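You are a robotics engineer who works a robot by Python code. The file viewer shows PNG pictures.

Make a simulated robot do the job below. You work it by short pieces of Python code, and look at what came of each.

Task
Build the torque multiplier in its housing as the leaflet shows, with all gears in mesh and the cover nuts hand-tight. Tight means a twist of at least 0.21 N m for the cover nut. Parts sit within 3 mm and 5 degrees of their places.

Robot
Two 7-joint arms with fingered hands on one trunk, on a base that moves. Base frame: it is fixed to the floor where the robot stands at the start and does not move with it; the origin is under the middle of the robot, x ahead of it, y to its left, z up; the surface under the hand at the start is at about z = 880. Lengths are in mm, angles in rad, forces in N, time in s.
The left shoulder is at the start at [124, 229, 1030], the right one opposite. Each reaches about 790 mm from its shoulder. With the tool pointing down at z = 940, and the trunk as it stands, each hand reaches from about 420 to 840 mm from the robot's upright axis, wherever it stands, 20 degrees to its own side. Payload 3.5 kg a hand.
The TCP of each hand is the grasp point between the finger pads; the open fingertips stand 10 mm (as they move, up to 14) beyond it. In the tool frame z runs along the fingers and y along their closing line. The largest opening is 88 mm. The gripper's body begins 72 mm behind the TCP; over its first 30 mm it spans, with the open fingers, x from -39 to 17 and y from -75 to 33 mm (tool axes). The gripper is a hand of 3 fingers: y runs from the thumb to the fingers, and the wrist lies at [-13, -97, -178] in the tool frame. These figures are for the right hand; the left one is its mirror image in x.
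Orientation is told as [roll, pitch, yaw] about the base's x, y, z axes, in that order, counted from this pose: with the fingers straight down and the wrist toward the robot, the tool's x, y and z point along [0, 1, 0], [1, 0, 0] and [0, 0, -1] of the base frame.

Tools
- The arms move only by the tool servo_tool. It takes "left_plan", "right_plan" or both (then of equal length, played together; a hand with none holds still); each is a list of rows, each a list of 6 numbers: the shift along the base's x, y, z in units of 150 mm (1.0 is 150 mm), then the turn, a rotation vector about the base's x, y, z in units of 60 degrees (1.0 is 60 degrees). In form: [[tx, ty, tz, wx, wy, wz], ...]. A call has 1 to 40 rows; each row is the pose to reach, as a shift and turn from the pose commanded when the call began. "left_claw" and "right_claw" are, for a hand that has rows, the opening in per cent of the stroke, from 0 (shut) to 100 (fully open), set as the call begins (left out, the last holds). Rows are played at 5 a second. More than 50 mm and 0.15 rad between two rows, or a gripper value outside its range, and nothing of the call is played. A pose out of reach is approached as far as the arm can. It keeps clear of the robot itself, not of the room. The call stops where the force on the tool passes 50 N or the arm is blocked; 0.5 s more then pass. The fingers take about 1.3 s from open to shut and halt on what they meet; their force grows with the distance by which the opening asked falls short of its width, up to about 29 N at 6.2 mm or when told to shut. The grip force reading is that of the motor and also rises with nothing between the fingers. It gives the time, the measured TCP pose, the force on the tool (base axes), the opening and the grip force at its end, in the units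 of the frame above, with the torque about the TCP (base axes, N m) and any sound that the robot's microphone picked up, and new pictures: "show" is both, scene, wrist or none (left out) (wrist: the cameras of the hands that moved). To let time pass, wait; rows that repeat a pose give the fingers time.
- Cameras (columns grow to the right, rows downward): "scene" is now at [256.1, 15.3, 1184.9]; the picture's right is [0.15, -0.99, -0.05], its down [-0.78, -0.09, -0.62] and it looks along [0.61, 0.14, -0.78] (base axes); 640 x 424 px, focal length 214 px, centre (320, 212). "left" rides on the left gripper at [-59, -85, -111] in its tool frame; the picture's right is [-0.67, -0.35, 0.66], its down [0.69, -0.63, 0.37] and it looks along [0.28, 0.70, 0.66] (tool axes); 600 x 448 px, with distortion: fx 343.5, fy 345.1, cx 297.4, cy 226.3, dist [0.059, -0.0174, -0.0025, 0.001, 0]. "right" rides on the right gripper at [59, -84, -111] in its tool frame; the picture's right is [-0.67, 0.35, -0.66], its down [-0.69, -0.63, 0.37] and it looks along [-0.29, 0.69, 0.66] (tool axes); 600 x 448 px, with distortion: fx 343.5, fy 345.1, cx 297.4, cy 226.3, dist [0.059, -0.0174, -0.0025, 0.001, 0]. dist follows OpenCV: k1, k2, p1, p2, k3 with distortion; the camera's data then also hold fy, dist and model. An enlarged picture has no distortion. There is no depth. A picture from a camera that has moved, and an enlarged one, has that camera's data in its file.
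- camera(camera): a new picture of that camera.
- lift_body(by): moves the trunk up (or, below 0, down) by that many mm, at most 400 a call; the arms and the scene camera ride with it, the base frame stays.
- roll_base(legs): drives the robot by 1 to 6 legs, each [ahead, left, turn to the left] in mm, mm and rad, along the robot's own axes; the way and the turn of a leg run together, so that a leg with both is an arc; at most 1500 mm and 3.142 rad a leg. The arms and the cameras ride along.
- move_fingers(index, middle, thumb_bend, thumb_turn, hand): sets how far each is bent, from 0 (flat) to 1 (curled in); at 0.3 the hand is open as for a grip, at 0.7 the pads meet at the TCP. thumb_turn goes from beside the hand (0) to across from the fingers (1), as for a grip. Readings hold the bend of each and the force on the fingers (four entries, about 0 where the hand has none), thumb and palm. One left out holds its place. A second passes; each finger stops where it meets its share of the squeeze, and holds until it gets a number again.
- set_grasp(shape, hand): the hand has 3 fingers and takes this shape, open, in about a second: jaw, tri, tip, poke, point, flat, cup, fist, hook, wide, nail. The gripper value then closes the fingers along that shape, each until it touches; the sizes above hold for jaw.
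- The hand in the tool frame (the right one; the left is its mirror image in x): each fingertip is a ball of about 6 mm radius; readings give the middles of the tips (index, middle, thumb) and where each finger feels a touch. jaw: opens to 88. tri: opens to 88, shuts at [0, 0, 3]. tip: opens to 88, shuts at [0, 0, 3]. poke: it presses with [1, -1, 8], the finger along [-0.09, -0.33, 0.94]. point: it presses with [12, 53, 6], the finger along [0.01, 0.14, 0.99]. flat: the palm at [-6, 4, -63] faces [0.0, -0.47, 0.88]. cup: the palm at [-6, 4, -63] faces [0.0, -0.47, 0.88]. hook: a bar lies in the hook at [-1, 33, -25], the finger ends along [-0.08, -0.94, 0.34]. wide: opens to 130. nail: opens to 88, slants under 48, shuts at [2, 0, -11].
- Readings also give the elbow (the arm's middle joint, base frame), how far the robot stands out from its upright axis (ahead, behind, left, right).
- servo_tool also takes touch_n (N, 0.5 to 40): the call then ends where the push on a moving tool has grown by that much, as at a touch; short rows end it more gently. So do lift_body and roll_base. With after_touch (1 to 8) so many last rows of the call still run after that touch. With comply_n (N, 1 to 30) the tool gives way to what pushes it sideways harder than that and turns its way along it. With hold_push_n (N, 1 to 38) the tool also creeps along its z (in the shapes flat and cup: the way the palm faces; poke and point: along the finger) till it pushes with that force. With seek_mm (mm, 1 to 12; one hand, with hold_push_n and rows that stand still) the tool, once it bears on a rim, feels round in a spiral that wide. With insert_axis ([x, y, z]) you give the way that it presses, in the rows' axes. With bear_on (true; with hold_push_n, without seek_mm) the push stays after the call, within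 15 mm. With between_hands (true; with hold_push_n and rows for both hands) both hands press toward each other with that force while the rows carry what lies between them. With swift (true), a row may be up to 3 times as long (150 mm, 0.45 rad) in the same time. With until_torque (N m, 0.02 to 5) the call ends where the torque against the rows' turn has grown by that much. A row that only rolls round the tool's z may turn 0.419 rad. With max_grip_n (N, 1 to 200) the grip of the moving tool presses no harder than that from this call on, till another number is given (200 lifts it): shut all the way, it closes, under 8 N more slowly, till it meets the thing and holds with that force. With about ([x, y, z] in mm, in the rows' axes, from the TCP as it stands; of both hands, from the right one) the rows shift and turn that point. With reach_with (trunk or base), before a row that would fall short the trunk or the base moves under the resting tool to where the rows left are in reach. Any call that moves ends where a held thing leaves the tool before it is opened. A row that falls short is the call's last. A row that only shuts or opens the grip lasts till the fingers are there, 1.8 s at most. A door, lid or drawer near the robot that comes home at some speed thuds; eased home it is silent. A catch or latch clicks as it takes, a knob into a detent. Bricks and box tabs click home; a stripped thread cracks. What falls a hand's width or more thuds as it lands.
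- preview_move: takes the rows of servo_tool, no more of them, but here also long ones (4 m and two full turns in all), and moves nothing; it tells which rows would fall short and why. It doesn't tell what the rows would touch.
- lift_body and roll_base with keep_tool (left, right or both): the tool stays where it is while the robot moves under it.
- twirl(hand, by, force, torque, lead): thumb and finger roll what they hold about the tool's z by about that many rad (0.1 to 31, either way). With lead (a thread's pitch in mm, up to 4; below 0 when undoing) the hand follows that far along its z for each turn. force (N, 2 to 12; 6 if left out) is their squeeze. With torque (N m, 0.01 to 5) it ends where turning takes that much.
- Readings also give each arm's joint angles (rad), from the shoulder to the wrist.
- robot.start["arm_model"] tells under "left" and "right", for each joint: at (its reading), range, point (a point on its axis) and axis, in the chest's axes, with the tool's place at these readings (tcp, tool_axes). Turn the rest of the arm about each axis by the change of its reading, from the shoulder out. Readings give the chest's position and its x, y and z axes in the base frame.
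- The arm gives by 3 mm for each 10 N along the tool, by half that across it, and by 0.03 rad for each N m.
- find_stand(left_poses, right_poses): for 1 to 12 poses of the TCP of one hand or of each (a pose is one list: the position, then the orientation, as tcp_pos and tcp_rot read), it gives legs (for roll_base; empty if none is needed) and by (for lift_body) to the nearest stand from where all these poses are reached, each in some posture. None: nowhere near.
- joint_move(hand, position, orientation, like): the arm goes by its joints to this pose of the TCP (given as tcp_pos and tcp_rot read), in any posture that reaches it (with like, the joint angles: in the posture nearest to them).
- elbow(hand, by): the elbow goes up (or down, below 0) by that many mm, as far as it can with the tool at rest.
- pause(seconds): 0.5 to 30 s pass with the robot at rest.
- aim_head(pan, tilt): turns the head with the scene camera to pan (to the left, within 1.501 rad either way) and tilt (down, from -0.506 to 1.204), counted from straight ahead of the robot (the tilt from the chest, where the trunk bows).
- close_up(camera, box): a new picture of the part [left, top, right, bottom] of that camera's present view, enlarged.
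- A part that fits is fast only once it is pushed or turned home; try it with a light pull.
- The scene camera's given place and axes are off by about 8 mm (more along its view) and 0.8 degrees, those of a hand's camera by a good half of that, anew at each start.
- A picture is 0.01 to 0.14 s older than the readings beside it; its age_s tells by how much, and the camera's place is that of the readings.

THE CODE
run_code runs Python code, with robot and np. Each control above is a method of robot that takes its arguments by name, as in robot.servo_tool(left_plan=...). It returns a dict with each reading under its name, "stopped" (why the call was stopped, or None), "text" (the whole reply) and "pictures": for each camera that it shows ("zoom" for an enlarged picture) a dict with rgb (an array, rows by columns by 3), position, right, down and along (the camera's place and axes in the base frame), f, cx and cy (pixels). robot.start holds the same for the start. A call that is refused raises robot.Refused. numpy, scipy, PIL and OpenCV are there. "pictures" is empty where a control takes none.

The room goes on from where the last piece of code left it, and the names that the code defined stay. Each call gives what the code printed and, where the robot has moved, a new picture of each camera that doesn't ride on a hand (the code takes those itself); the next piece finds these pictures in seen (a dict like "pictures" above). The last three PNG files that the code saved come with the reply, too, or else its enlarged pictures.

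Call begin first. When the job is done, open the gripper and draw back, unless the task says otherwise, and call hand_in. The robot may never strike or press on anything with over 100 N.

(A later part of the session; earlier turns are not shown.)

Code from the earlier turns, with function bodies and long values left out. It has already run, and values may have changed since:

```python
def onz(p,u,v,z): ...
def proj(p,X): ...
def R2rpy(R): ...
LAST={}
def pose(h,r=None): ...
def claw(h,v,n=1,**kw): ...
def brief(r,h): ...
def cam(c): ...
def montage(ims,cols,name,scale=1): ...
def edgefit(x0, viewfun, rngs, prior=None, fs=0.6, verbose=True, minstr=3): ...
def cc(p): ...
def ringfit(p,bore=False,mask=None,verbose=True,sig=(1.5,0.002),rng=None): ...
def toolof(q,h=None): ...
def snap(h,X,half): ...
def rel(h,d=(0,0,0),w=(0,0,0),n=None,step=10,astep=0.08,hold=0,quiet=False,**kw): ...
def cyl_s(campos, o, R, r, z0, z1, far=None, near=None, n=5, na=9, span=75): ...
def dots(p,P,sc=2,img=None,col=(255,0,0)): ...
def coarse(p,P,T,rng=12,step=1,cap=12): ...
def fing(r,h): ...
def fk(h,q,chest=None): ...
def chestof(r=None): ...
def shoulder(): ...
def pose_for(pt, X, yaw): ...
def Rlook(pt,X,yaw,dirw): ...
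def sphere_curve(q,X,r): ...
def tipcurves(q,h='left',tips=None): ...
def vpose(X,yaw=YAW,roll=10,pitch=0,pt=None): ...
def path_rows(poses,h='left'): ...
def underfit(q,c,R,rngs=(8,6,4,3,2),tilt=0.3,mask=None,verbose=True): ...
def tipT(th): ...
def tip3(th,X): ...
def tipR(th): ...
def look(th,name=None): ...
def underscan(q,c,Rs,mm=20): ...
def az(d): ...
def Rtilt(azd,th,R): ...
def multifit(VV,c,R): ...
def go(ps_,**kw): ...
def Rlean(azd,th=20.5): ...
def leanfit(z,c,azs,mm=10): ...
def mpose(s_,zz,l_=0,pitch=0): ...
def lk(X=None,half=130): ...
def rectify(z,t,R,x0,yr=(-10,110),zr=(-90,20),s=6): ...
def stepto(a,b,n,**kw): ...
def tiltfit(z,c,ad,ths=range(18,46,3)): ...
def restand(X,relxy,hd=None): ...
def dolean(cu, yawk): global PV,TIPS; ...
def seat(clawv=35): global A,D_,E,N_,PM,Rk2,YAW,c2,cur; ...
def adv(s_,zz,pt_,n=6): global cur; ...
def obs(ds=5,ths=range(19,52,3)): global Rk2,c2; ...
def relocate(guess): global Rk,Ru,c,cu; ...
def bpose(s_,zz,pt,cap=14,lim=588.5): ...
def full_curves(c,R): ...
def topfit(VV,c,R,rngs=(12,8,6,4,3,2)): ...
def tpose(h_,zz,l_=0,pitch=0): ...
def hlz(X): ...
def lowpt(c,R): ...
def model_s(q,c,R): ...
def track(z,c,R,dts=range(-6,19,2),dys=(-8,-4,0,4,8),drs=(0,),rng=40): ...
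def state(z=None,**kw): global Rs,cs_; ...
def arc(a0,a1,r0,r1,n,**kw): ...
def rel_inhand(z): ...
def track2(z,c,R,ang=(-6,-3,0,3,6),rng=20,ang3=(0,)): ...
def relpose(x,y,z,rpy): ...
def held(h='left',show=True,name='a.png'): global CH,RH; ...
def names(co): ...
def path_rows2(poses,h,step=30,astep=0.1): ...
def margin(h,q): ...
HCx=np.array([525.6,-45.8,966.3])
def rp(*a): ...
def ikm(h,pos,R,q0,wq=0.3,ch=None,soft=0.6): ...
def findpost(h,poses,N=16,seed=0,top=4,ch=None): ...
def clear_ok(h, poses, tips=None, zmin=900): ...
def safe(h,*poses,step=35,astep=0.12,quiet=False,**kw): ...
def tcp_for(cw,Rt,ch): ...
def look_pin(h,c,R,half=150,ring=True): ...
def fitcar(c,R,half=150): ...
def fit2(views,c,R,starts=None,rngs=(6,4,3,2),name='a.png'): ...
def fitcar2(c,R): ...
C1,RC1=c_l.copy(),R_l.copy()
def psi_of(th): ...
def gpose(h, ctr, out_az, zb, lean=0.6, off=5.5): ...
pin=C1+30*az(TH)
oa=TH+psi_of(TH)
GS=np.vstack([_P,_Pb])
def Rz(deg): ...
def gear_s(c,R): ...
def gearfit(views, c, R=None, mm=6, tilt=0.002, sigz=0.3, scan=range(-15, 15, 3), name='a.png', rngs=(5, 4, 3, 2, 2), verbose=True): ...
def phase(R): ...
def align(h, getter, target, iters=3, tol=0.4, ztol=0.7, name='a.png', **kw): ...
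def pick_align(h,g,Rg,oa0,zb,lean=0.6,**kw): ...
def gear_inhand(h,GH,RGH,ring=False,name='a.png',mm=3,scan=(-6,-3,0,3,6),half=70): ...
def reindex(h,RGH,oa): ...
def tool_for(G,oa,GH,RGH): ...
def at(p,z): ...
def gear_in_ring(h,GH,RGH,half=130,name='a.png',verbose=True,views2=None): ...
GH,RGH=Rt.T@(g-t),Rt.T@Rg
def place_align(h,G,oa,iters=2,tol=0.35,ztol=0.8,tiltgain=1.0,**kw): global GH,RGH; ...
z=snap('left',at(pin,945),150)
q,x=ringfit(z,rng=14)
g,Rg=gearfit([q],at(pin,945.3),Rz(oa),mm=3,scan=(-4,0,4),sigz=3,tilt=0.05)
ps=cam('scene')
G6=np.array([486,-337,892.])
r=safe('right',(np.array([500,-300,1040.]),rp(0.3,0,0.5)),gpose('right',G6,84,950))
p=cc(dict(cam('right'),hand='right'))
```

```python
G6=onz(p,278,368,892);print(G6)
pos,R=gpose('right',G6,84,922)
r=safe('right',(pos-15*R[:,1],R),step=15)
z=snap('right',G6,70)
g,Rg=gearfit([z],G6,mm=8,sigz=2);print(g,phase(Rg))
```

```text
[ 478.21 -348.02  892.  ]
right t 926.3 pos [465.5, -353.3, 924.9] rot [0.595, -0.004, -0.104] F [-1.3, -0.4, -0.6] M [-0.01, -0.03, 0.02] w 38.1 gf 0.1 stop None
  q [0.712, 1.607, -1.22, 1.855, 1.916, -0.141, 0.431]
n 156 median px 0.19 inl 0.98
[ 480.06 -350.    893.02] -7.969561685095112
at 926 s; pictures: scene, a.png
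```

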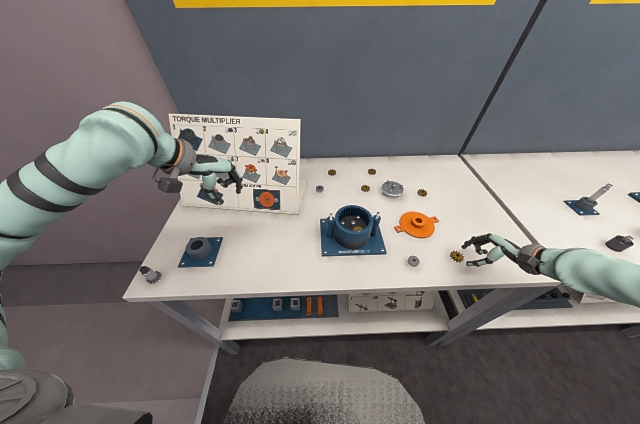

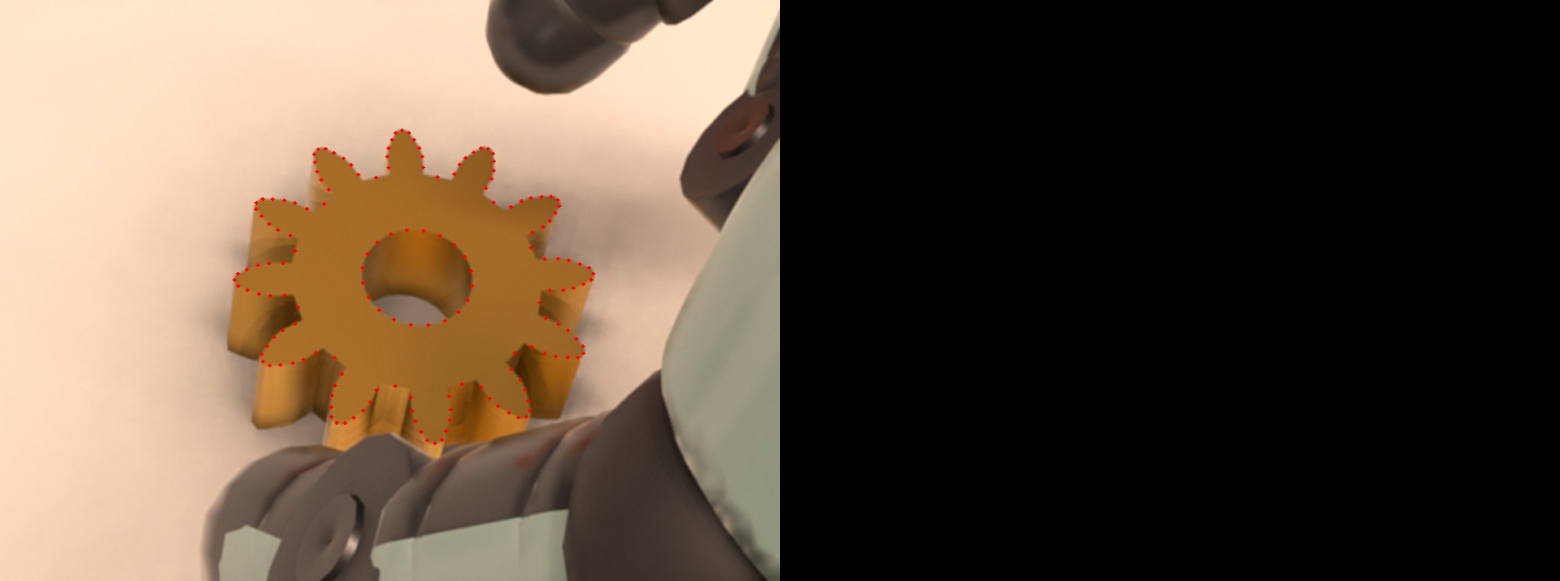

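```python
def pick(h,g,Rg,oa0,lean=0.6):
    global GH,RGH
    g,Rg=pick_align(h,g,Rg,oa0,12,lean=lean,iters=2,tol=0.8,ztol=2)
    g,Rg=pick_align(h,g,Rg,oa0,-3,lean=lean,touch_n=2,iters=4);print(g,phase(Rg));fing(LAST,h)
    z=snap(h,g,70);t,Rt=toolof(z['full']);GH,RGH=Rt.T@(g-t),Rt.T@Rg
    r=claw(h,0,n=5,max_grip_n=5);brief(r,h);fing(r,h)
    r=rel(h,[0,0,10],n=3)
    GH,RGH=gear_inhand(h,GH,RGH)
    RGH=reindex(h,RGH,oa0)
pick('right',g,Rg,82)
```

```text
err [ 15.52  -1.95 -18.02] [ 0.28  0.08 -1.99]
 err [ 0.7  -0.95  1.6 ] [ 0.05 -0.19 -0.06]
 err [-0.65  0.45 -1.35] [-0.07  0.15  0.01]
 err [ -0.65   0.44 -16.33] [-0.07  0.15  0.01]
 err [-0.12 -0.47 -0.98] [-0.09  0.17 -0.02]
 err [0.13 0.03 0.9 ] [-0.   -0.31 -0.03]
 err [ 0.33 -0.02  0.53] [-0.07  0.14 -0.07]
[ 479.77 -348.57  892.96] -8.030794110274416
  tips [[0.3, 27.2, 3.2], [-7.7, -3.1, -39.2], [0.3, -26.9, 2.7]] ff [0.1, 0.0, 0.1, 0.1, 0.0, 0.1] touch None
right t 933.6 pos [479.8, -354.9, 890.8] rot [0.602, -0.003, -0.139] F [0.7, -0.5, -0.8] M [-0.03, 0.0, 0.02] w 25.9 gf 5.1 stop None
  tips [[0.6, 17.1, 2.9], [-6.9, -2.5, -46.8], [-0.8, -19.8, 1.5]] ff [5.6, 0.0, 0.0, 0.1, 5.5, 0.0] touch [[-0.3, 13.8, 2.7], None, [-0.6, -16.6, 2.2]]
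right t 934.7 pos [480.5, -355.8, 901.1] rot [0.599, -0.003, -0.139] F [0.0, -0.2, -0.6] M [0.02, -0.01, -0.02] w 25.9 gf 4.8 stop None
n 143 median px 0.24 inl 0.99
t 934.7 in hand [ 6.76 -1.4   2.65] normal(world) [-0.5  3.6 99.9] phase -7.3
at 935 s; pictures: scene, a.png
```

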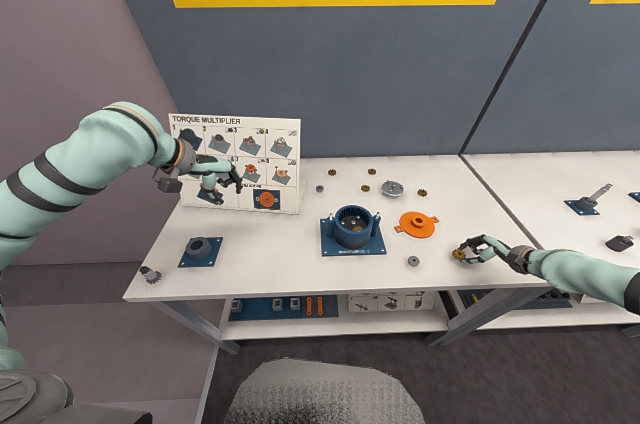

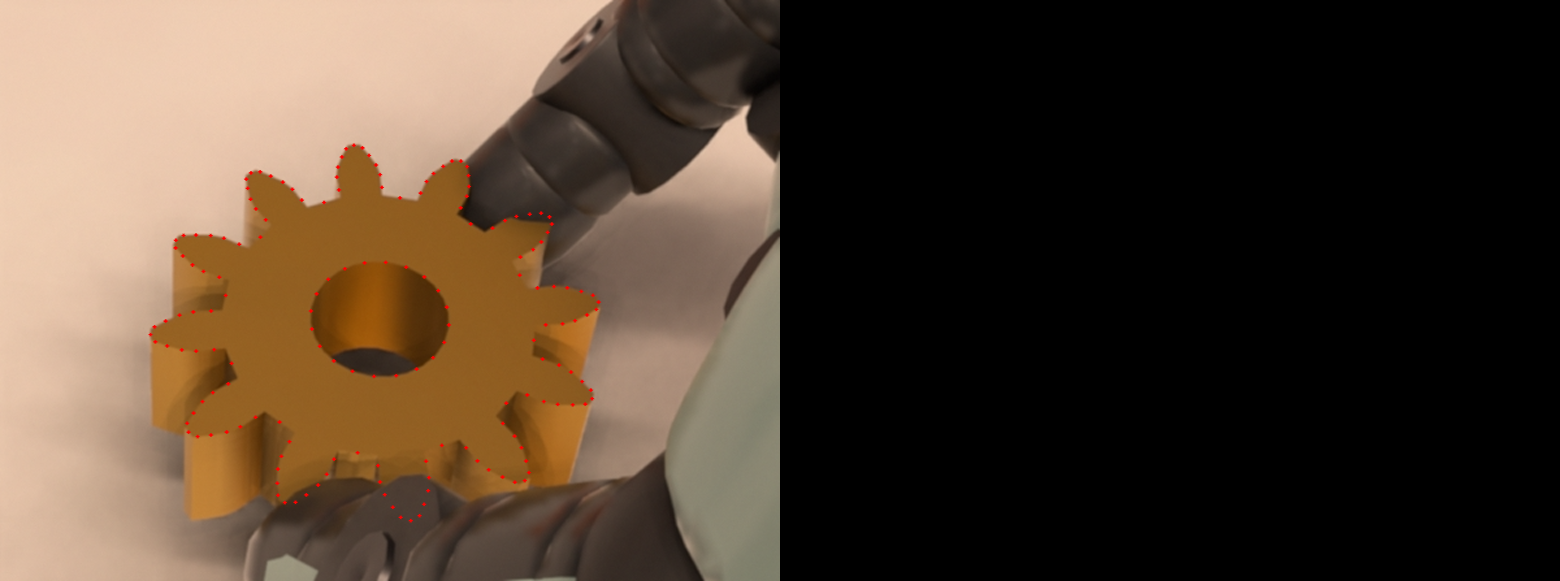

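```python
def pinfit(q,p0,rp_=5,hp=11,base=True,mm=2.5,sigz=0.1):
    p0=np.array(p0,float);I=np.eye(3)
    def S(c): return cyl_s(q['position'],c,I,rp_,2,hp-1,(rp_,hp),(rp_,0) if base else None)
    depth=(p0-q['position'])@q['along']
    d,_=coarse(q,*S(p0),rng=int(mm*q['f']/depth),cap=5)
    c=p0+d;v=c-q['position'];c=q['position']+v*(p0[2]-q['position'][2])/v[2]
    x,s=edgefit(c,lambda x:[(q,*S(x),0)],(4,3,2,2),lambda x:np.r_[(x[2]-p0[2])/sigz],minstr=1.2,verbose=False)
    return x,S(x)[0]
TH=89.5;pin=C1+30*az(TH);oa=TH+psi_of(TH);tgt=pin-5.5*az(TH)
t,Rt=pose('right')
r=rel('right',[0,0,15],n=2,quiet=True)
r=safe('right',(at(t,1035),Rt),tool_for(at(tgt,1035)+[-25,-10,0],oa,GH,RGH),tool_for(at(tgt,1015)+[-25,-10,0],oa,GH,RGH),step=25)
z=snap('right',at(HCx,945),130);q,x=ringfit(z,rng=14)
pp=[pinfit(q,C1+30*az(a)) for a in (89.5,-30.5)];pc=pinfit(q,C1,6,16)
for a in pp+[pc]: print(a[0],np.degrees(np.arctan2(*(a[0]-HCx)[1::-1])),np.linalg.norm((a[0]-HCx)[:2]))
montage([dots(q,np.vstack([a[1] for a in pp+[pc]]),1.6)],1,'a.png')
```

```text
right t 939.6 pos [500.0, -37.9, 1016.4] rot [0.637, 0.005, -0.105] F [0.0, 0.2, -0.9] M [0.01, -0.02, -0.01] w 22.9 gf 5.7 stop None
  q [1.183, 0.944, -1.208, 2.063, 0.929, -1.117, 2.241]
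n 186 median px 0.15 inl 0.95
 ring shift [-0.04  0.8  -0.92] turn deg [-0.02  0.08 -0.04]
[524.14 -16.24 933.31] 92.81842574090513 29.596899901687948
[552.82 -61.79 933.31] -30.42959920846661 31.570953999296037
[527.63 -44.22 933.31] 37.98951278963777 2.5714534852031785
at 940 s; pictures: scene, a.png
```

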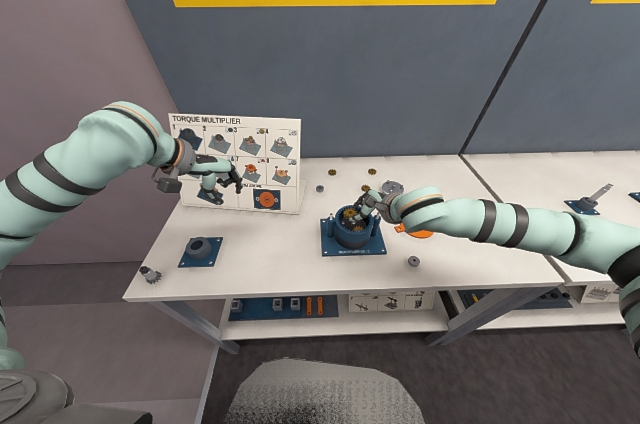

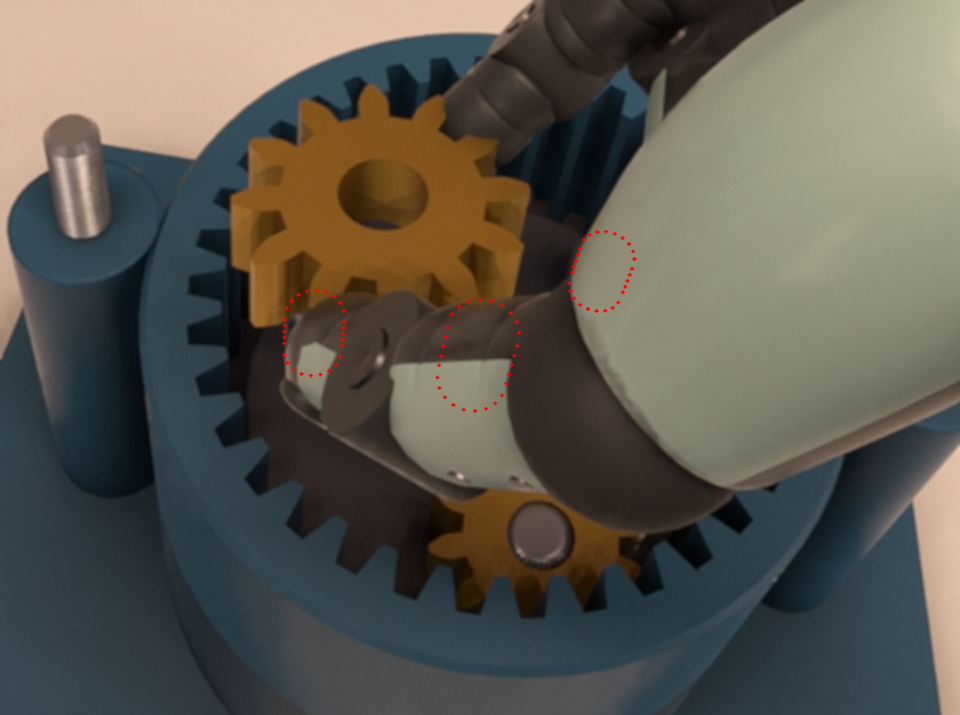

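```python
r=rel('right',[10,-50,5],step=20)
z=snap('right',at(HCx,945)+[0,15,0],110);q,x=ringfit(z,rng=14)
pp=[pinfit(q,C1+30*az(a)) for a in (89.5,)];pc=pinfit(q,C1,6,16)
for a in pp+[pc]: print(a[0],np.degrees(np.arctan2(*(a[0]-HCx)[1::-1])),np.linalg.norm((a[0]-HCx)[:2]))
montage([dots(q,np.vstack([a[1] for a in pp+[pc]]),1.6)],1,'a.png')
```

```text
right t 940.6 pos [511.1, -88.6, 1020.8] rot [0.637, 0.003, -0.105] F [-0.3, -0.2, -0.8] M [0.02, -0.01, -0.01] w 22.4 gf 4.9 stop None
n 225 median px 0.10 inl 0.98
 ring shift [0.24 0.77 0.88] turn deg [0.02 0.05 0.02]
[525.98 -15.66 933.3 ] 89.27526526200987 30.141971332088435
[525.91 -45.68 933.28] 21.286101730201896 0.3319839564835864
at 941 s; pictures: scene, a.png
```

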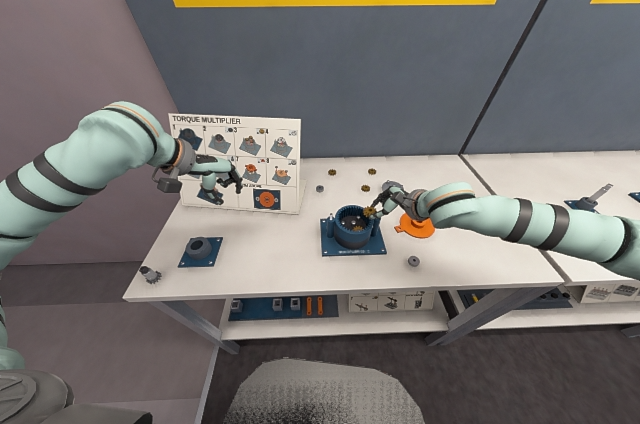

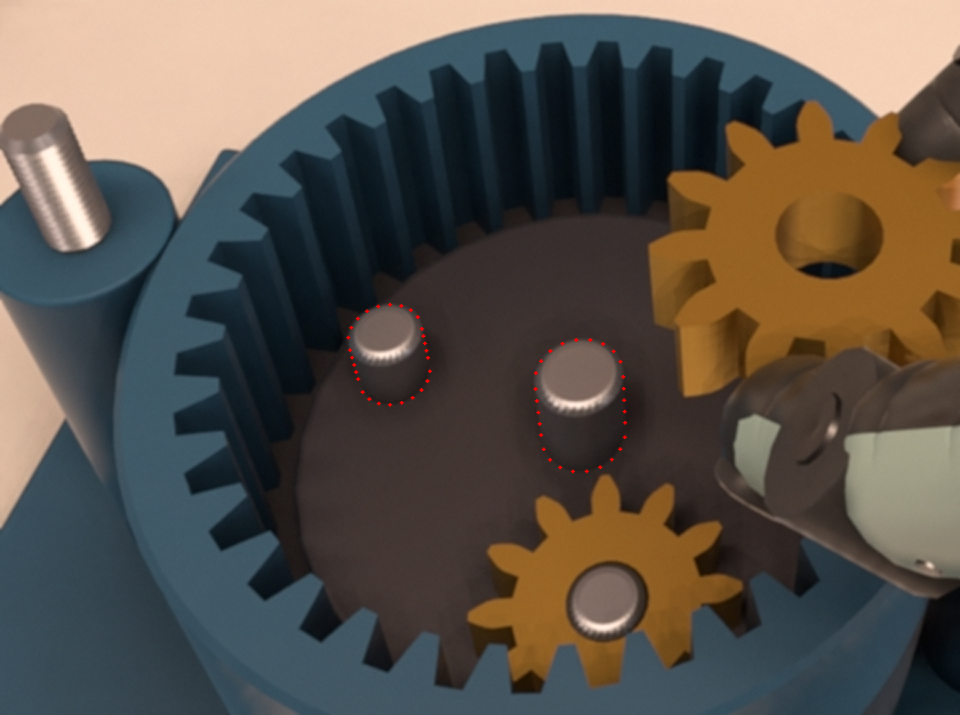

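```python
pin=pp[0][0];TH=np.degrees(np.arctan2(*(pin-HCx)[1::-1]));oa=TH+psi_of(TH);tgt=pin-5.5*az(TH);print(TH,oa)
r=safe('right',tool_for(at(tgt,1015),oa,GH,RGH),step=20)
r=rel('right',[0,0,-28],step=6,touch_n=2)
g,Rg=place_align('right',at(tgt,961),oa,iters=2,tol=0.7,ztol=1.2,touch_n=2)
brief(LAST,'right');fing(LAST,'right')
g,Rg=place_align('right',at(pin,959),oa,iters=3,tol=0.4,ztol=1.0,touch_n=2.5)
brief(LAST,'right');fing(LAST,'right')
```

```text
89.27526526200987 85.52660498688444
right t 942.0 pos [525.8, -28.0, 1011.8] rot [0.635, 0.005, -0.089] F [-0.5, -0.6, -1.0] M [0.04, -0.02, 0.01] w 22.4 gf 5.4 stop None
  q [1.211, 0.89, -1.22, 1.936, 0.955, -1.042, 2.145]
right t 943.5 pos [527.4, -27.9, 983.1] rot [0.635, 0.005, -0.089] F [0.2, 0.6, -0.2] M [-0.04, -0.05, 0.01] w 22.4 gf 5.2 stop None
t 943.5 gear [525.5  -20.51 985.6 ] n% [1.3 5.8] phase 84.7 in hand [ 6.58 -2.09  2.44] ringshift [-0.55  0.82 -0.81]
   err [  0.41  -0.65 -24.6 ] [ 3.31 -0.72  0.88]
t 945.5 gear [525.15 -22.32 960.89] n% [-1.9  1.3] phase 88.0 in hand [ 5.96 -2.34  2.09] ringshift [ 1.24 -0.31 -0.7 ]
   err [0.76 1.16 0.11] [ 0.78  1.04 -2.49]
t 946.5 gear [525.75 -20.05 960.72] n% [ 1.6 -1. ] phase 84.0 in hand [ 6.47 -2.27  2.28] ringshift [-0.07 -0.42 -0.82]
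   err [ 0.16 -1.11  0.28] [-0.54 -0.92  1.51]
right t 946.5 pos [527.8, -27.1, 957.9] rot [0.702, 0.02, -0.112] F [0.0, -1.4, -1.4] M [-0.02, 0.05, -0.04] w 22.8 gf 4.7 stop None
  tips [[-0.4, 17.0, 2.9], [-6.8, -2.5, -48.0], [-0.1, -20.2, 3.1]] ff [6.6, 0.1, 0.0, 0.0, 6.4, 0.1] touch [[-0.5, 15.1, 3.0], None, [0.0, -15.5, 1.9]]
t 946.5 gear [525.79 -20.03 960.67] n% [ 1.6 -0.9] phase 84.0 in hand [ 6.46 -2.25  2.31] ringshift [-0.07 -0.44 -0.87]
   err [ 0.19  4.37 -1.67] [-0.51 -0.92  1.52]
t 947.2 gear [525.75 -16.2  959.17] n% [-0.5  0.3] phase 85.9 in hand [ 6.27 -2.57  2.31] ringshift [ 0.5   0.39 -1.  ]
   err [ 0.23  0.53 -0.17] [ 0.16  0.29 -0.37]
t 948.0 gear [525.5  -15.83 958.82] n% [-0.5  0. ] phase 85.9 in hand [ 6.19 -2.73  2.3 ] ringshift [ 0.23  1.27 -0.31]
   err [0.49 0.17 0.18] [ 0.02  0.28 -0.33]
t 949.0 gear [525.9  -15.43 959.23] n% [-1.1  3.2] phase 88.1 in hand [ 5.87 -3.52  2.44] ringshift [-0.03  0.04 -1.27]
   err [ 0.08 -0.23 -0.23] [ 1.83  0.57 -2.61]
right t 949.0 pos [528.5, -21.1, 956.7] rot [0.701, 0.012, -0.098] F [-3.2, -1.7, -0.8] M [-0.03, -0.02, 0.07] w 23.3 gf 4.9 stop None
  tips [[0.2, 16.4, 2.9], [-6.8, -2.5, -48.0], [-1.4, -20.2, 1.4]] ff [5.0, 0.1, 0.0, 0.1, 8.1, 0.0] touch [[0.1, 13.4, 3.1], None, [-0.6, -18.6, 2.9]]
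at 949 s; pictures: scene, a.png
```

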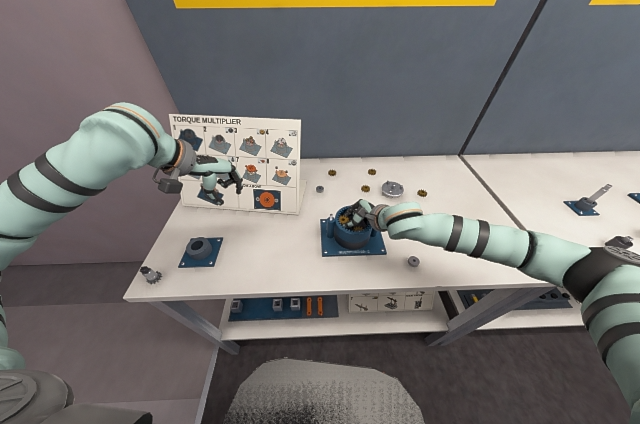

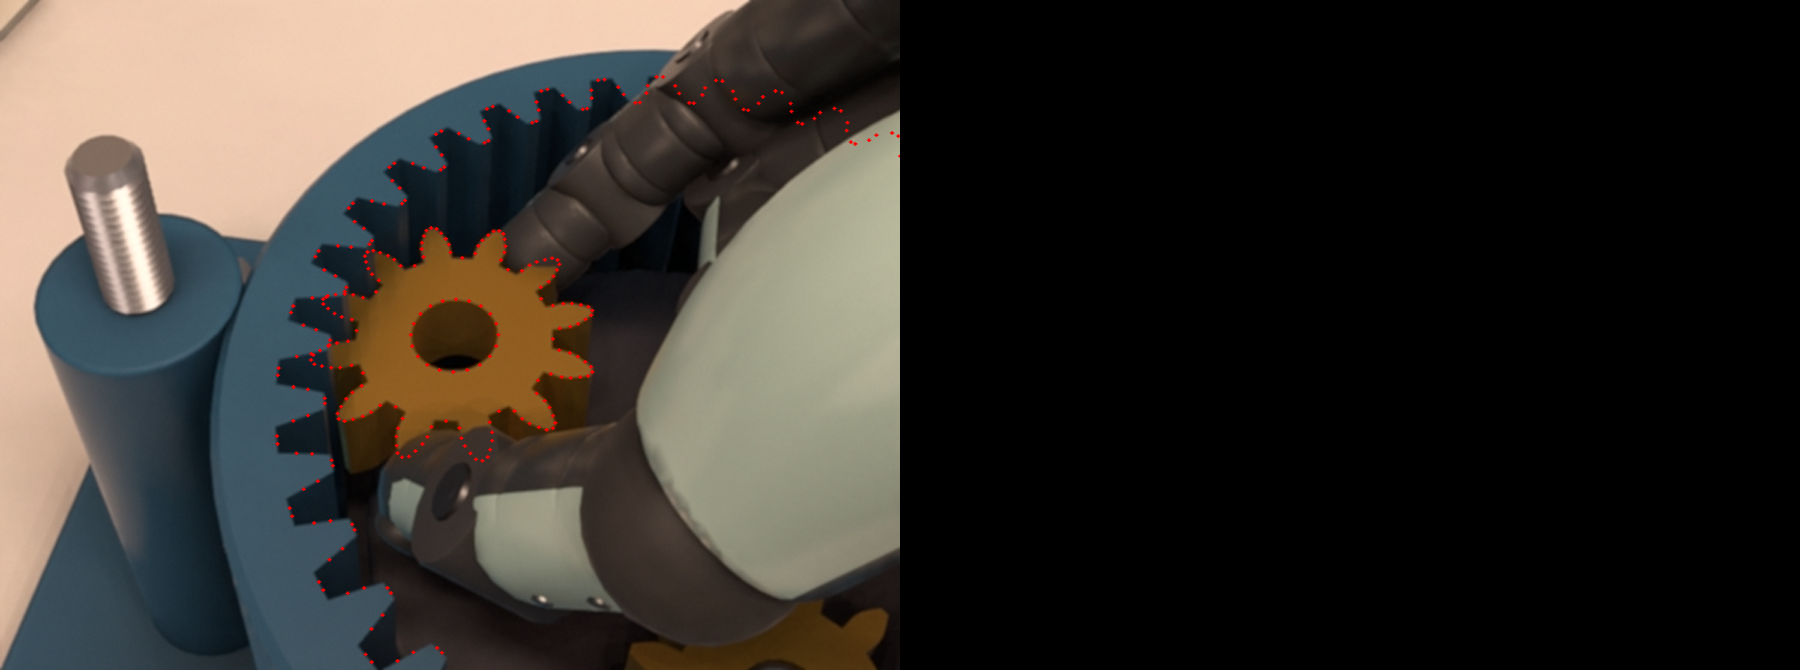

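```python
r=rel('right',[-0.9,-0.5,0],n=2,hold=2);print(r.get('right_mean force'))
g,Rg,t,Rt,q=gear_in_ring('right',GH,RGH);print(g-pin);GH,RGH=Rt.T@(g-t),Rt.T@Rg
if np.linalg.norm((g-pin)[:2])<0.7:
    r=rel('right',[0,0,-7],n=7,touch_n=2.0);fing(r,'right')
    g,Rg,t,Rt,q=gear_in_ring('right',GH,RGH);print(g-pin)
```

```text
right t 949.9 pos [528.2, -23.1, 956.2] rot [0.701, 0.012, -0.098] F [-1.8, -1.0, 0.8] M [-0.01, 0.0, 0.03] w 21.6 gf 4.7 stop None
[-1.6, -1.43, -0.59]
t 949.9 gear [525.39 -15.63 958.95] n% [1.5 2.4] phase 85.4 in hand [ 6.66 -2.83  2.69] ringshift [ 0.67 -0.25  0.9 ]
[-0.59  0.03 25.66]
right t 951.3 pos [527.0, -22.7, 954.4] rot [0.701, 0.014, -0.098] F [-2.6, -0.5, -0.1] M [0.01, -0.04, 0.06] w 21.3 gf 5.1 stop stopped in row 5 (right hand): the force on the tool changed by as much as was asked; the commanded pose now lies on the row's line, as far along as the tool got
  tips [[0.4, 17.6, 4.3], [-6.8, -2.5, -48.0], [1.7, -19.5, 3.7]] ff [6.0, 0.1, 0.0, 0.0, 8.1, 0.0] touch [[-0.2, 14.3, 4.2], None, [1.2, -16.9, 2.7]]
t 951.3 gear [525.18 -15.48 957.49] n% [ 2.2 -3. ] phase 84.8 in hand [ 7.02 -2.4   2.36] ringshift [ 0.02  0.71 -0.41]
[-0.8   0.18 24.2 ]
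at 951 s; pictures: scene, a.png
```

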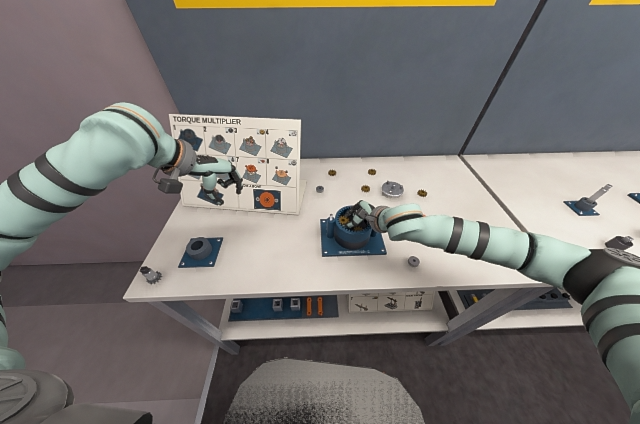

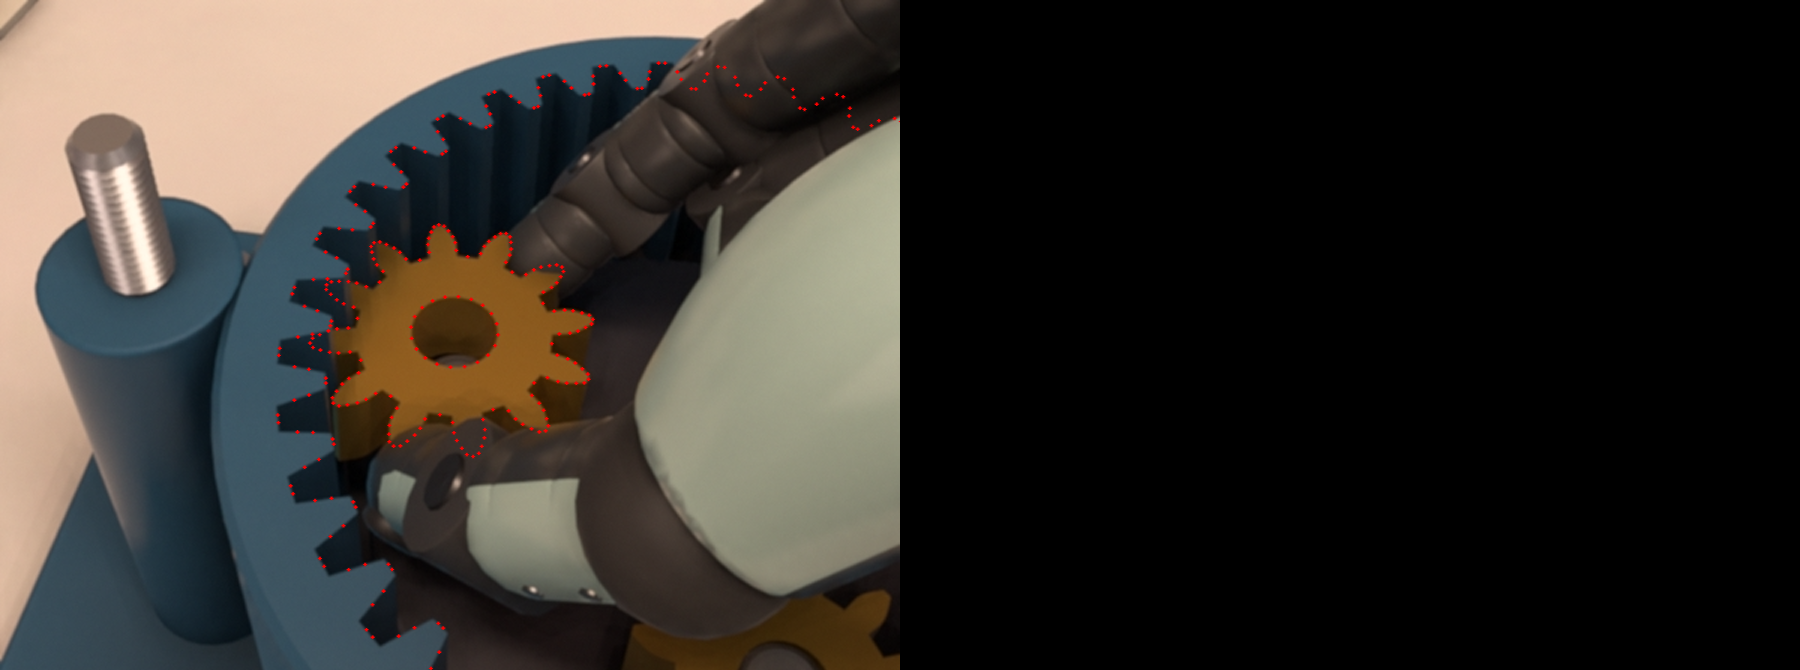

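```python
GS=GS*1.009
g,Rg,t,Rt,q=gear_in_ring('right',GH,RGH);print(g-pin);GH,RGH=Rt.T@(g-t),Rt.T@Rg
r=rel('right',[-0.8,0,0.3],n=2,hold=3);print(r.get('right_mean force'));fing(r,'right')
g,Rg,t,Rt,q=gear_in_ring('right',GH,RGH);print(g-pin,g-12*Rg[:,2]-pin);GH,RGH=Rt.T@(g-t),Rt.T@Rg
```

```text
t 951.3 gear [525.9  -15.25 956.45] n% [ 2.2 -3. ] phase 84.8 in hand [ 6.57 -1.68  3.35] ringshift [ 0.02  0.71 -0.39]
[-0.08  0.41 23.16]
right t 952.4 pos [527.2, -22.5, 954.4] rot [0.701, 0.014, -0.098] F [-1.7, -0.8, -0.5] M [0.01, 0.0, 0.05] w 22.3 gf 5.5 stop None
[-1.18, -1.24, -0.08]
  tips [[0.4, 17.6, 4.3], [-6.8, -2.5, -48.0], [0.1, -20.1, 2.8]] ff [6.1, 0.0, 0.0, 0.0, 7.7, 0.1] touch [[-0.6, 14.2, 4.1], None, [1.7, -17.0, 2.7]]
t 952.4 gear [525.91 -15.28 956.56] n% [ 2.7 -2.8] phase 85.2 in hand [ 6.47 -1.74  3.19] ringshift [-0.11  0.63 -0.34]
[-0.07  0.38 23.26] [-0.4   0.72 11.27]
at 952 s; pictures: scene, a.png
```

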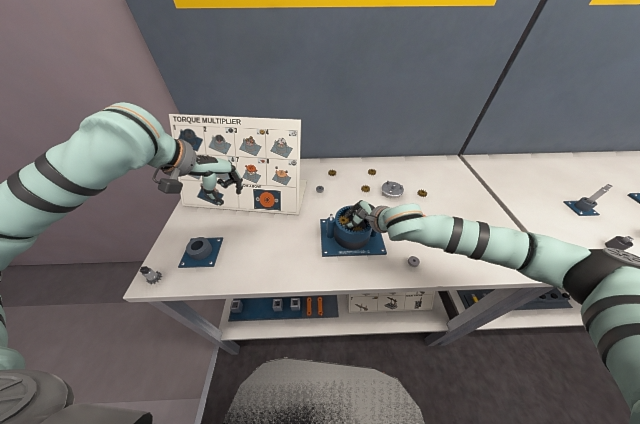

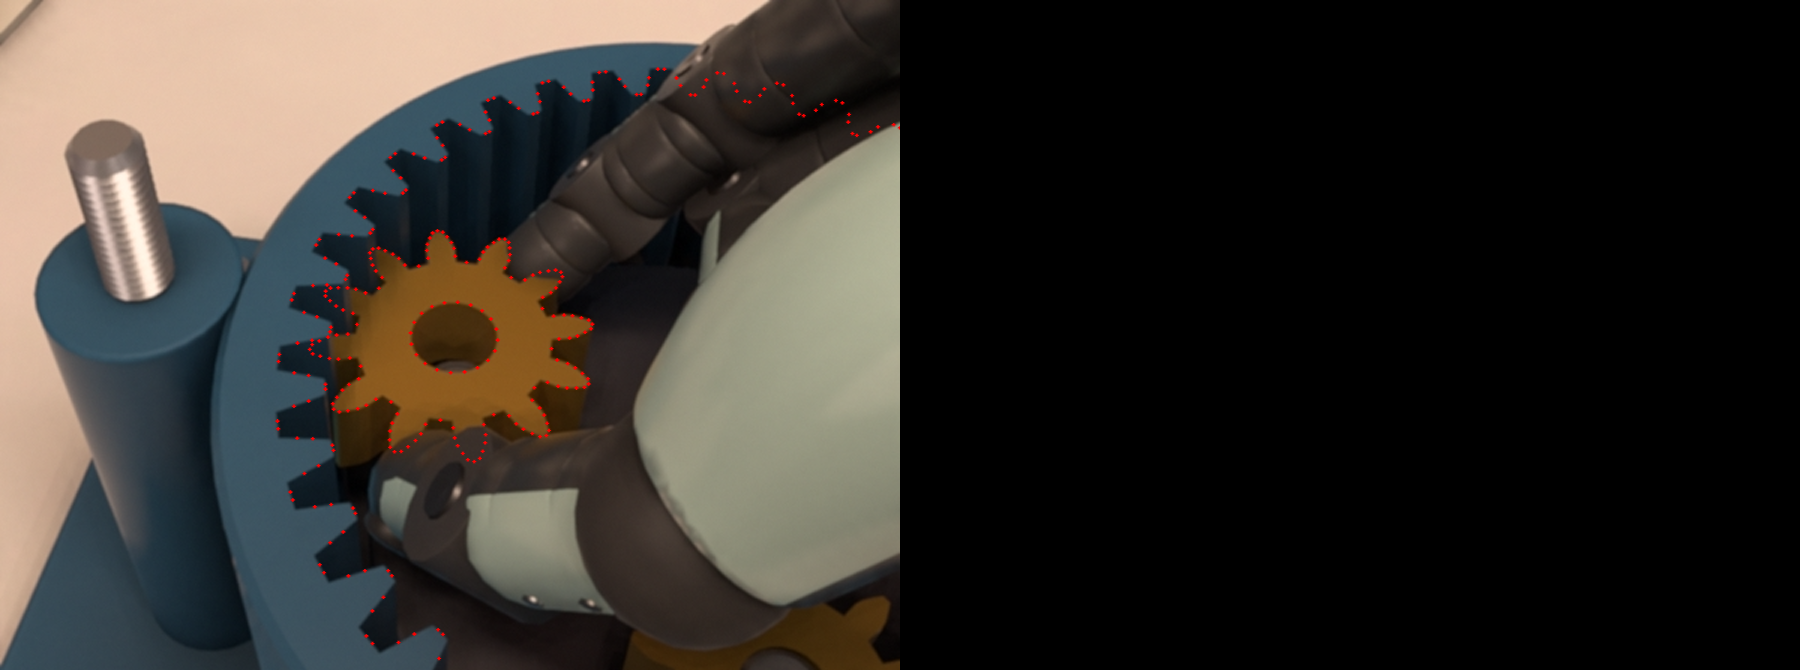

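```python
r=rel('right',[-0.6,-1.1,0.3],n=2,hold=3);print(r.get('right_mean force'))
g,Rg,t,Rt,q=gear_in_ring('right',GH,RGH);print(g-pin,g-12*Rg[:,2]-pin);GH,RGH=Rt.T@(g-t),Rt.T@Rg
if np.linalg.norm((g-12*Rg[:,2]-pin)[:2])<0.8:
    r=rel('right',[0,0,-7],n=7,touch_n=2.5);fing(r,'right')
    g,Rg,t,Rt,q=gear_in_ring('right',GH,RGH);print(g-pin)
```

```text
right t 953.5 pos [526.5, -23.1, 954.7] rot [0.701, 0.016, -0.099] F [0.2, -0.3, -0.4] M [-0.03, -0.02, 0.0] w 22.3 gf 5.1 stop None
[0.1, -0.29, -0.53]
t 953.5 gear [525.9  -15.69 956.65] n% [ 4.2 -0.6] phase 84.2 in hand [ 6.54 -1.05  3.49] ringshift [ 0.64  1.39 -0.72]
[-0.08 -0.03 23.36] [-0.58  0.04 11.37]
right t 955.2 pos [526.0, -22.6, 948.6] rot [0.701, 0.016, -0.099] F [0.3, 0.6, 0.3] M [0.0, 0.01, -0.04] w 23.7 gf 4.4 stop None
  tips [[0.4, 17.6, 4.3], [-6.8, -2.5, -48.0], [-0.4, -19.5, 1.3]] ff [6.4, 0.0, 0.1, 0.0, 6.6, 0.0] touch [[-0.1, 15.2, 4.0], None, [0.2, -15.6, 1.4]]
t 955.2 gear [526.2  -16.01 949.94] n% [4.8 0.4] phase 85.1 in hand [ 6.33 -0.88  3.34] ringshift [ 0.34  0.39 -0.49]
[ 0.22 -0.35 16.65]
at 955 s; pictures: scene, a.png
```

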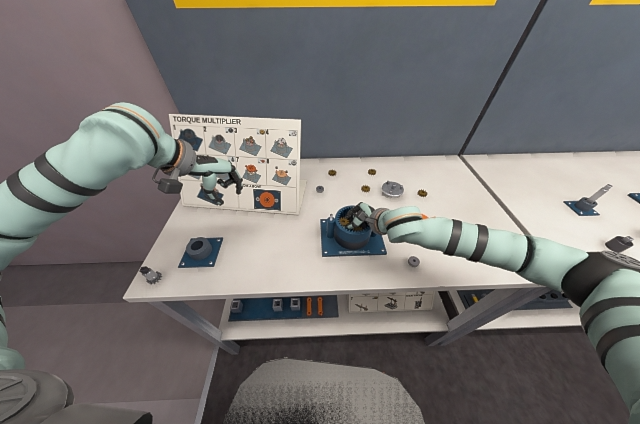

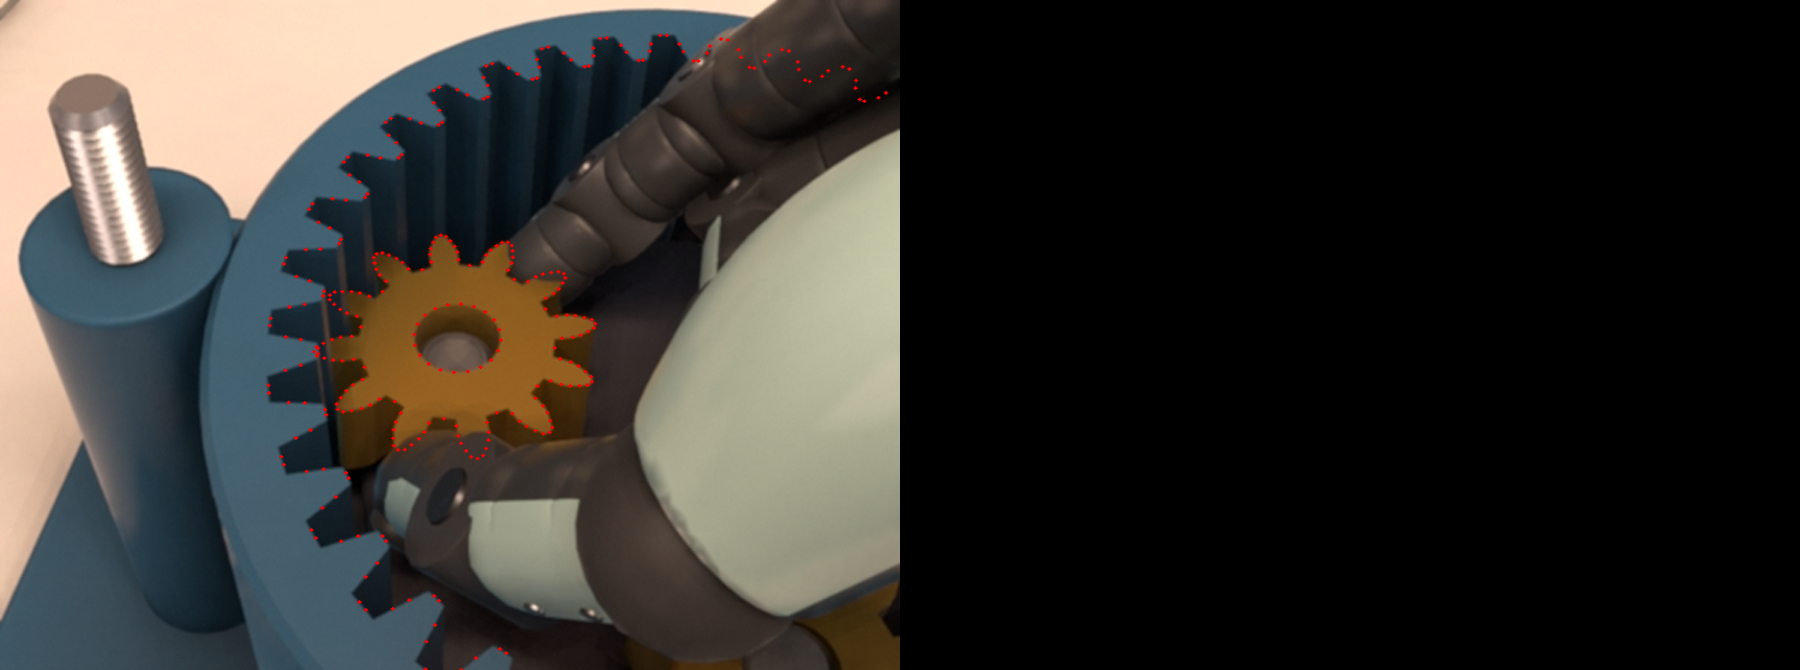

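```python
r=rel('right',[0,0,-2],n=2,touch_n=2.0)
r=claw('right',36,n=3);brief(r,'right');fing(r,'right')
r=rel('right',[0,0,12]-1.5*az(oa),n=4,touch_n=3)
r=rel('right',[0,0,40]-6*az(oa),step=8,touch_n=3)
r=rel('right',[-10,-45,20],step=15)
z=snap('right',at(HCx,945),110);q,x=ringfit(z,rng=14)
PL=[gearfit([q],at(pin,945.3),Rz(oa),mm=2,scan=(-4,0,4),sigz=3,tilt=0.05,name=None),gearfit([q],at(C1+30*az(-150.5),945.3),Rz(-155),mm=2,scan=(-4,0,4),sigz=3,tilt=0.05,name=None)]
for g,Rg in PL: print(g,np.degrees(np.arctan2(*(g-HCx)[1::-1])),np.linalg.norm((g-HCx)[:2]),Rg[:,2],phase(Rg))
montage([dots(q,np.vstack([gear_s(*a)[0] for a in PL]),1.6)],1,'a.png')
```

```text
right t 956.5 pos [527.1, -24.0, 946.7] rot [0.701, 0.016, -0.099] F [-1.4, 1.3, -0.6] M [0.03, -0.02, -0.01] w 23.7 gf 5.0 stop None
right t 958.1 pos [525.8, -24.1, 945.3] rot [0.701, 0.016, -0.099] F [0.1, 0.4, 0.4] M [0.01, 0.01, -0.02] w 33.5 gf 0.0 stop None
  tips [[-0.8, 21.6, 2.8], [-7.1, -2.9, -41.1], [-0.6, -22.1, 1.7]] ff [0.0, 0.1, 0.0, 0.0, 0.0, 0.1] touch None
right t 959.2 pos [526.6, -25.2, 957.1] rot [0.701, 0.014, -0.099] F [-1.0, 0.4, 0.4] M [0.0, 0.0, 0.02] w 33.6 gf 0.0 stop None
right t 961.2 pos [526.6, -29.2, 997.4] rot [0.701, 0.016, -0.099] F [-0.6, 0.8, 0.4] M [0.02, 0.0, -0.01] w 33.6 gf 0.0 stop None
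right t 962.5 pos [515.4, -77.4, 1017.5] rot [0.701, 0.014, -0.099] F [-0.4, -1.1, -0.1] M [-0.04, 0.05, 0.03] w 33.6 gf 0.0 stop None
n 248 median px 0.10 inl 1.00
 ring shift [ 0.84  0.17 -0.03] turn deg [ 0.05 -0.02 -0.08]
n 155 median px 0.31 inl 0.97
n 102 median px 0.39 inl 0.97
[525.52 -16.5  946.46] 90.151851140619 29.29914567550306 [-0. -0.  1.] 85.78630053994705
[499.62 -61.07 945.54] -149.56014302375348 30.134842908787334 [-0. -0.  1.] -155.6882861332825
at 962 s; pictures: scene, a.png
```

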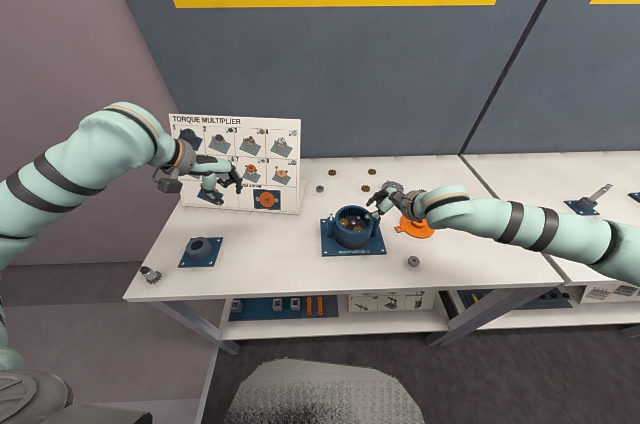

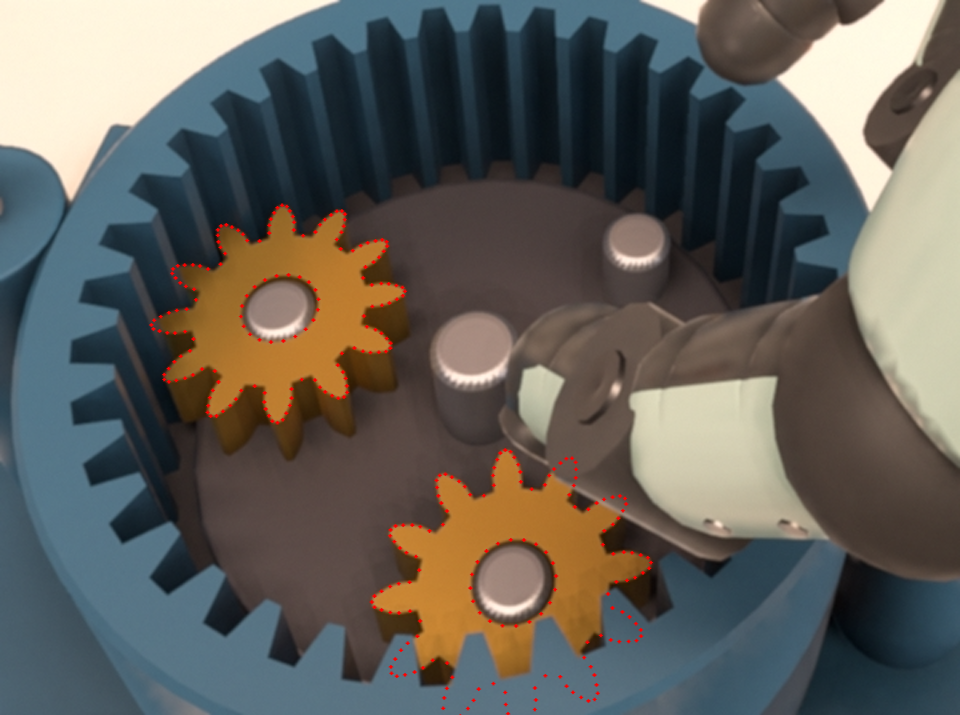

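```python
pin3=pinfit(q,C1+30*az(-30.3))[0];print(pin3,np.degrees(np.arctan2(*(pin3-HCx)[1::-1])),np.linalg.norm((pin3-HCx)[:2]),pinfit(q,C1,6,16)[0])
PARTS={k:onz(p,u,v,zz) for k,(u,v,zz) in dict(g2=(83,17.5,892),g4=(140,67,892),g3=(207,46,892),g5=(315,119,892),lc=(220.5,86,899),cover=(214,180,898)).items()}
print(PARTS)
r=safe('right',(np.array([500,-200,1080.]),rp(0.3,0,0)),(np.array([480,-300,1100.]),rp(0,0,0)))
def P6(pr): return [float(v) for v in np.r_[pr[0],R2rpy(pr[1])]]
lp_=[P6(gpose('left',PARTS['g4'],-35,889)),P6(gpose('left',PARTS['g4'],-35,930)),P6(gpose('left',pin3,-35,944)),P6(gpose('left',pin3,-35,1020))]
print(robot.find_stand(left_poses=lp_)['text'])
print(fk('left',np.array(LAST['left_joint angles']),chestof())[2])
```

```text
[551.84 -60.75 933.3 ] -29.675926349220983 30.20022702737626 [525.89 -45.7  933.29]
{'g2': array([839.4 ,  32.66, 892.  ]), 'g4': array([755.08, -98.36, 892.  ]), 'g3': array([ 862.63, -129.12,  892.  ]), 'g5': array([ 751.56, -306.52,  892.  ]), 'lc': array([ 751.36, -196.46,  899.  ]), 'cover': array([ 600.75, -256.25,  898.  ])}
right t 965.0 pos [480.8, -296.7, 1100.5] rot [0.001, -0.002, 0.002] F [0.8, -0.2, -0.9] M [0.01, 0.01, 0.0] w 33.6 gf 0.1 stop None
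  q [1.421, 1.6, -1.255, 2.149, 1.58, -1.267, 1.386]
legs: [[75.0, -150.0, 0.0]]
by: -200.0
[[  37.2   171.07 1218.71]
 [  50.29  237.04 1222.55]
 [  82.57  319.69 1205.59]
 [ 183.98  504.22 1174.91]
 [ 259.4   455.24 1208.26]
 [ 371.63  312.98 1278.63]
 [ 399.2   294.36 1234.8 ]]
at 965 s; pictures: scene
```

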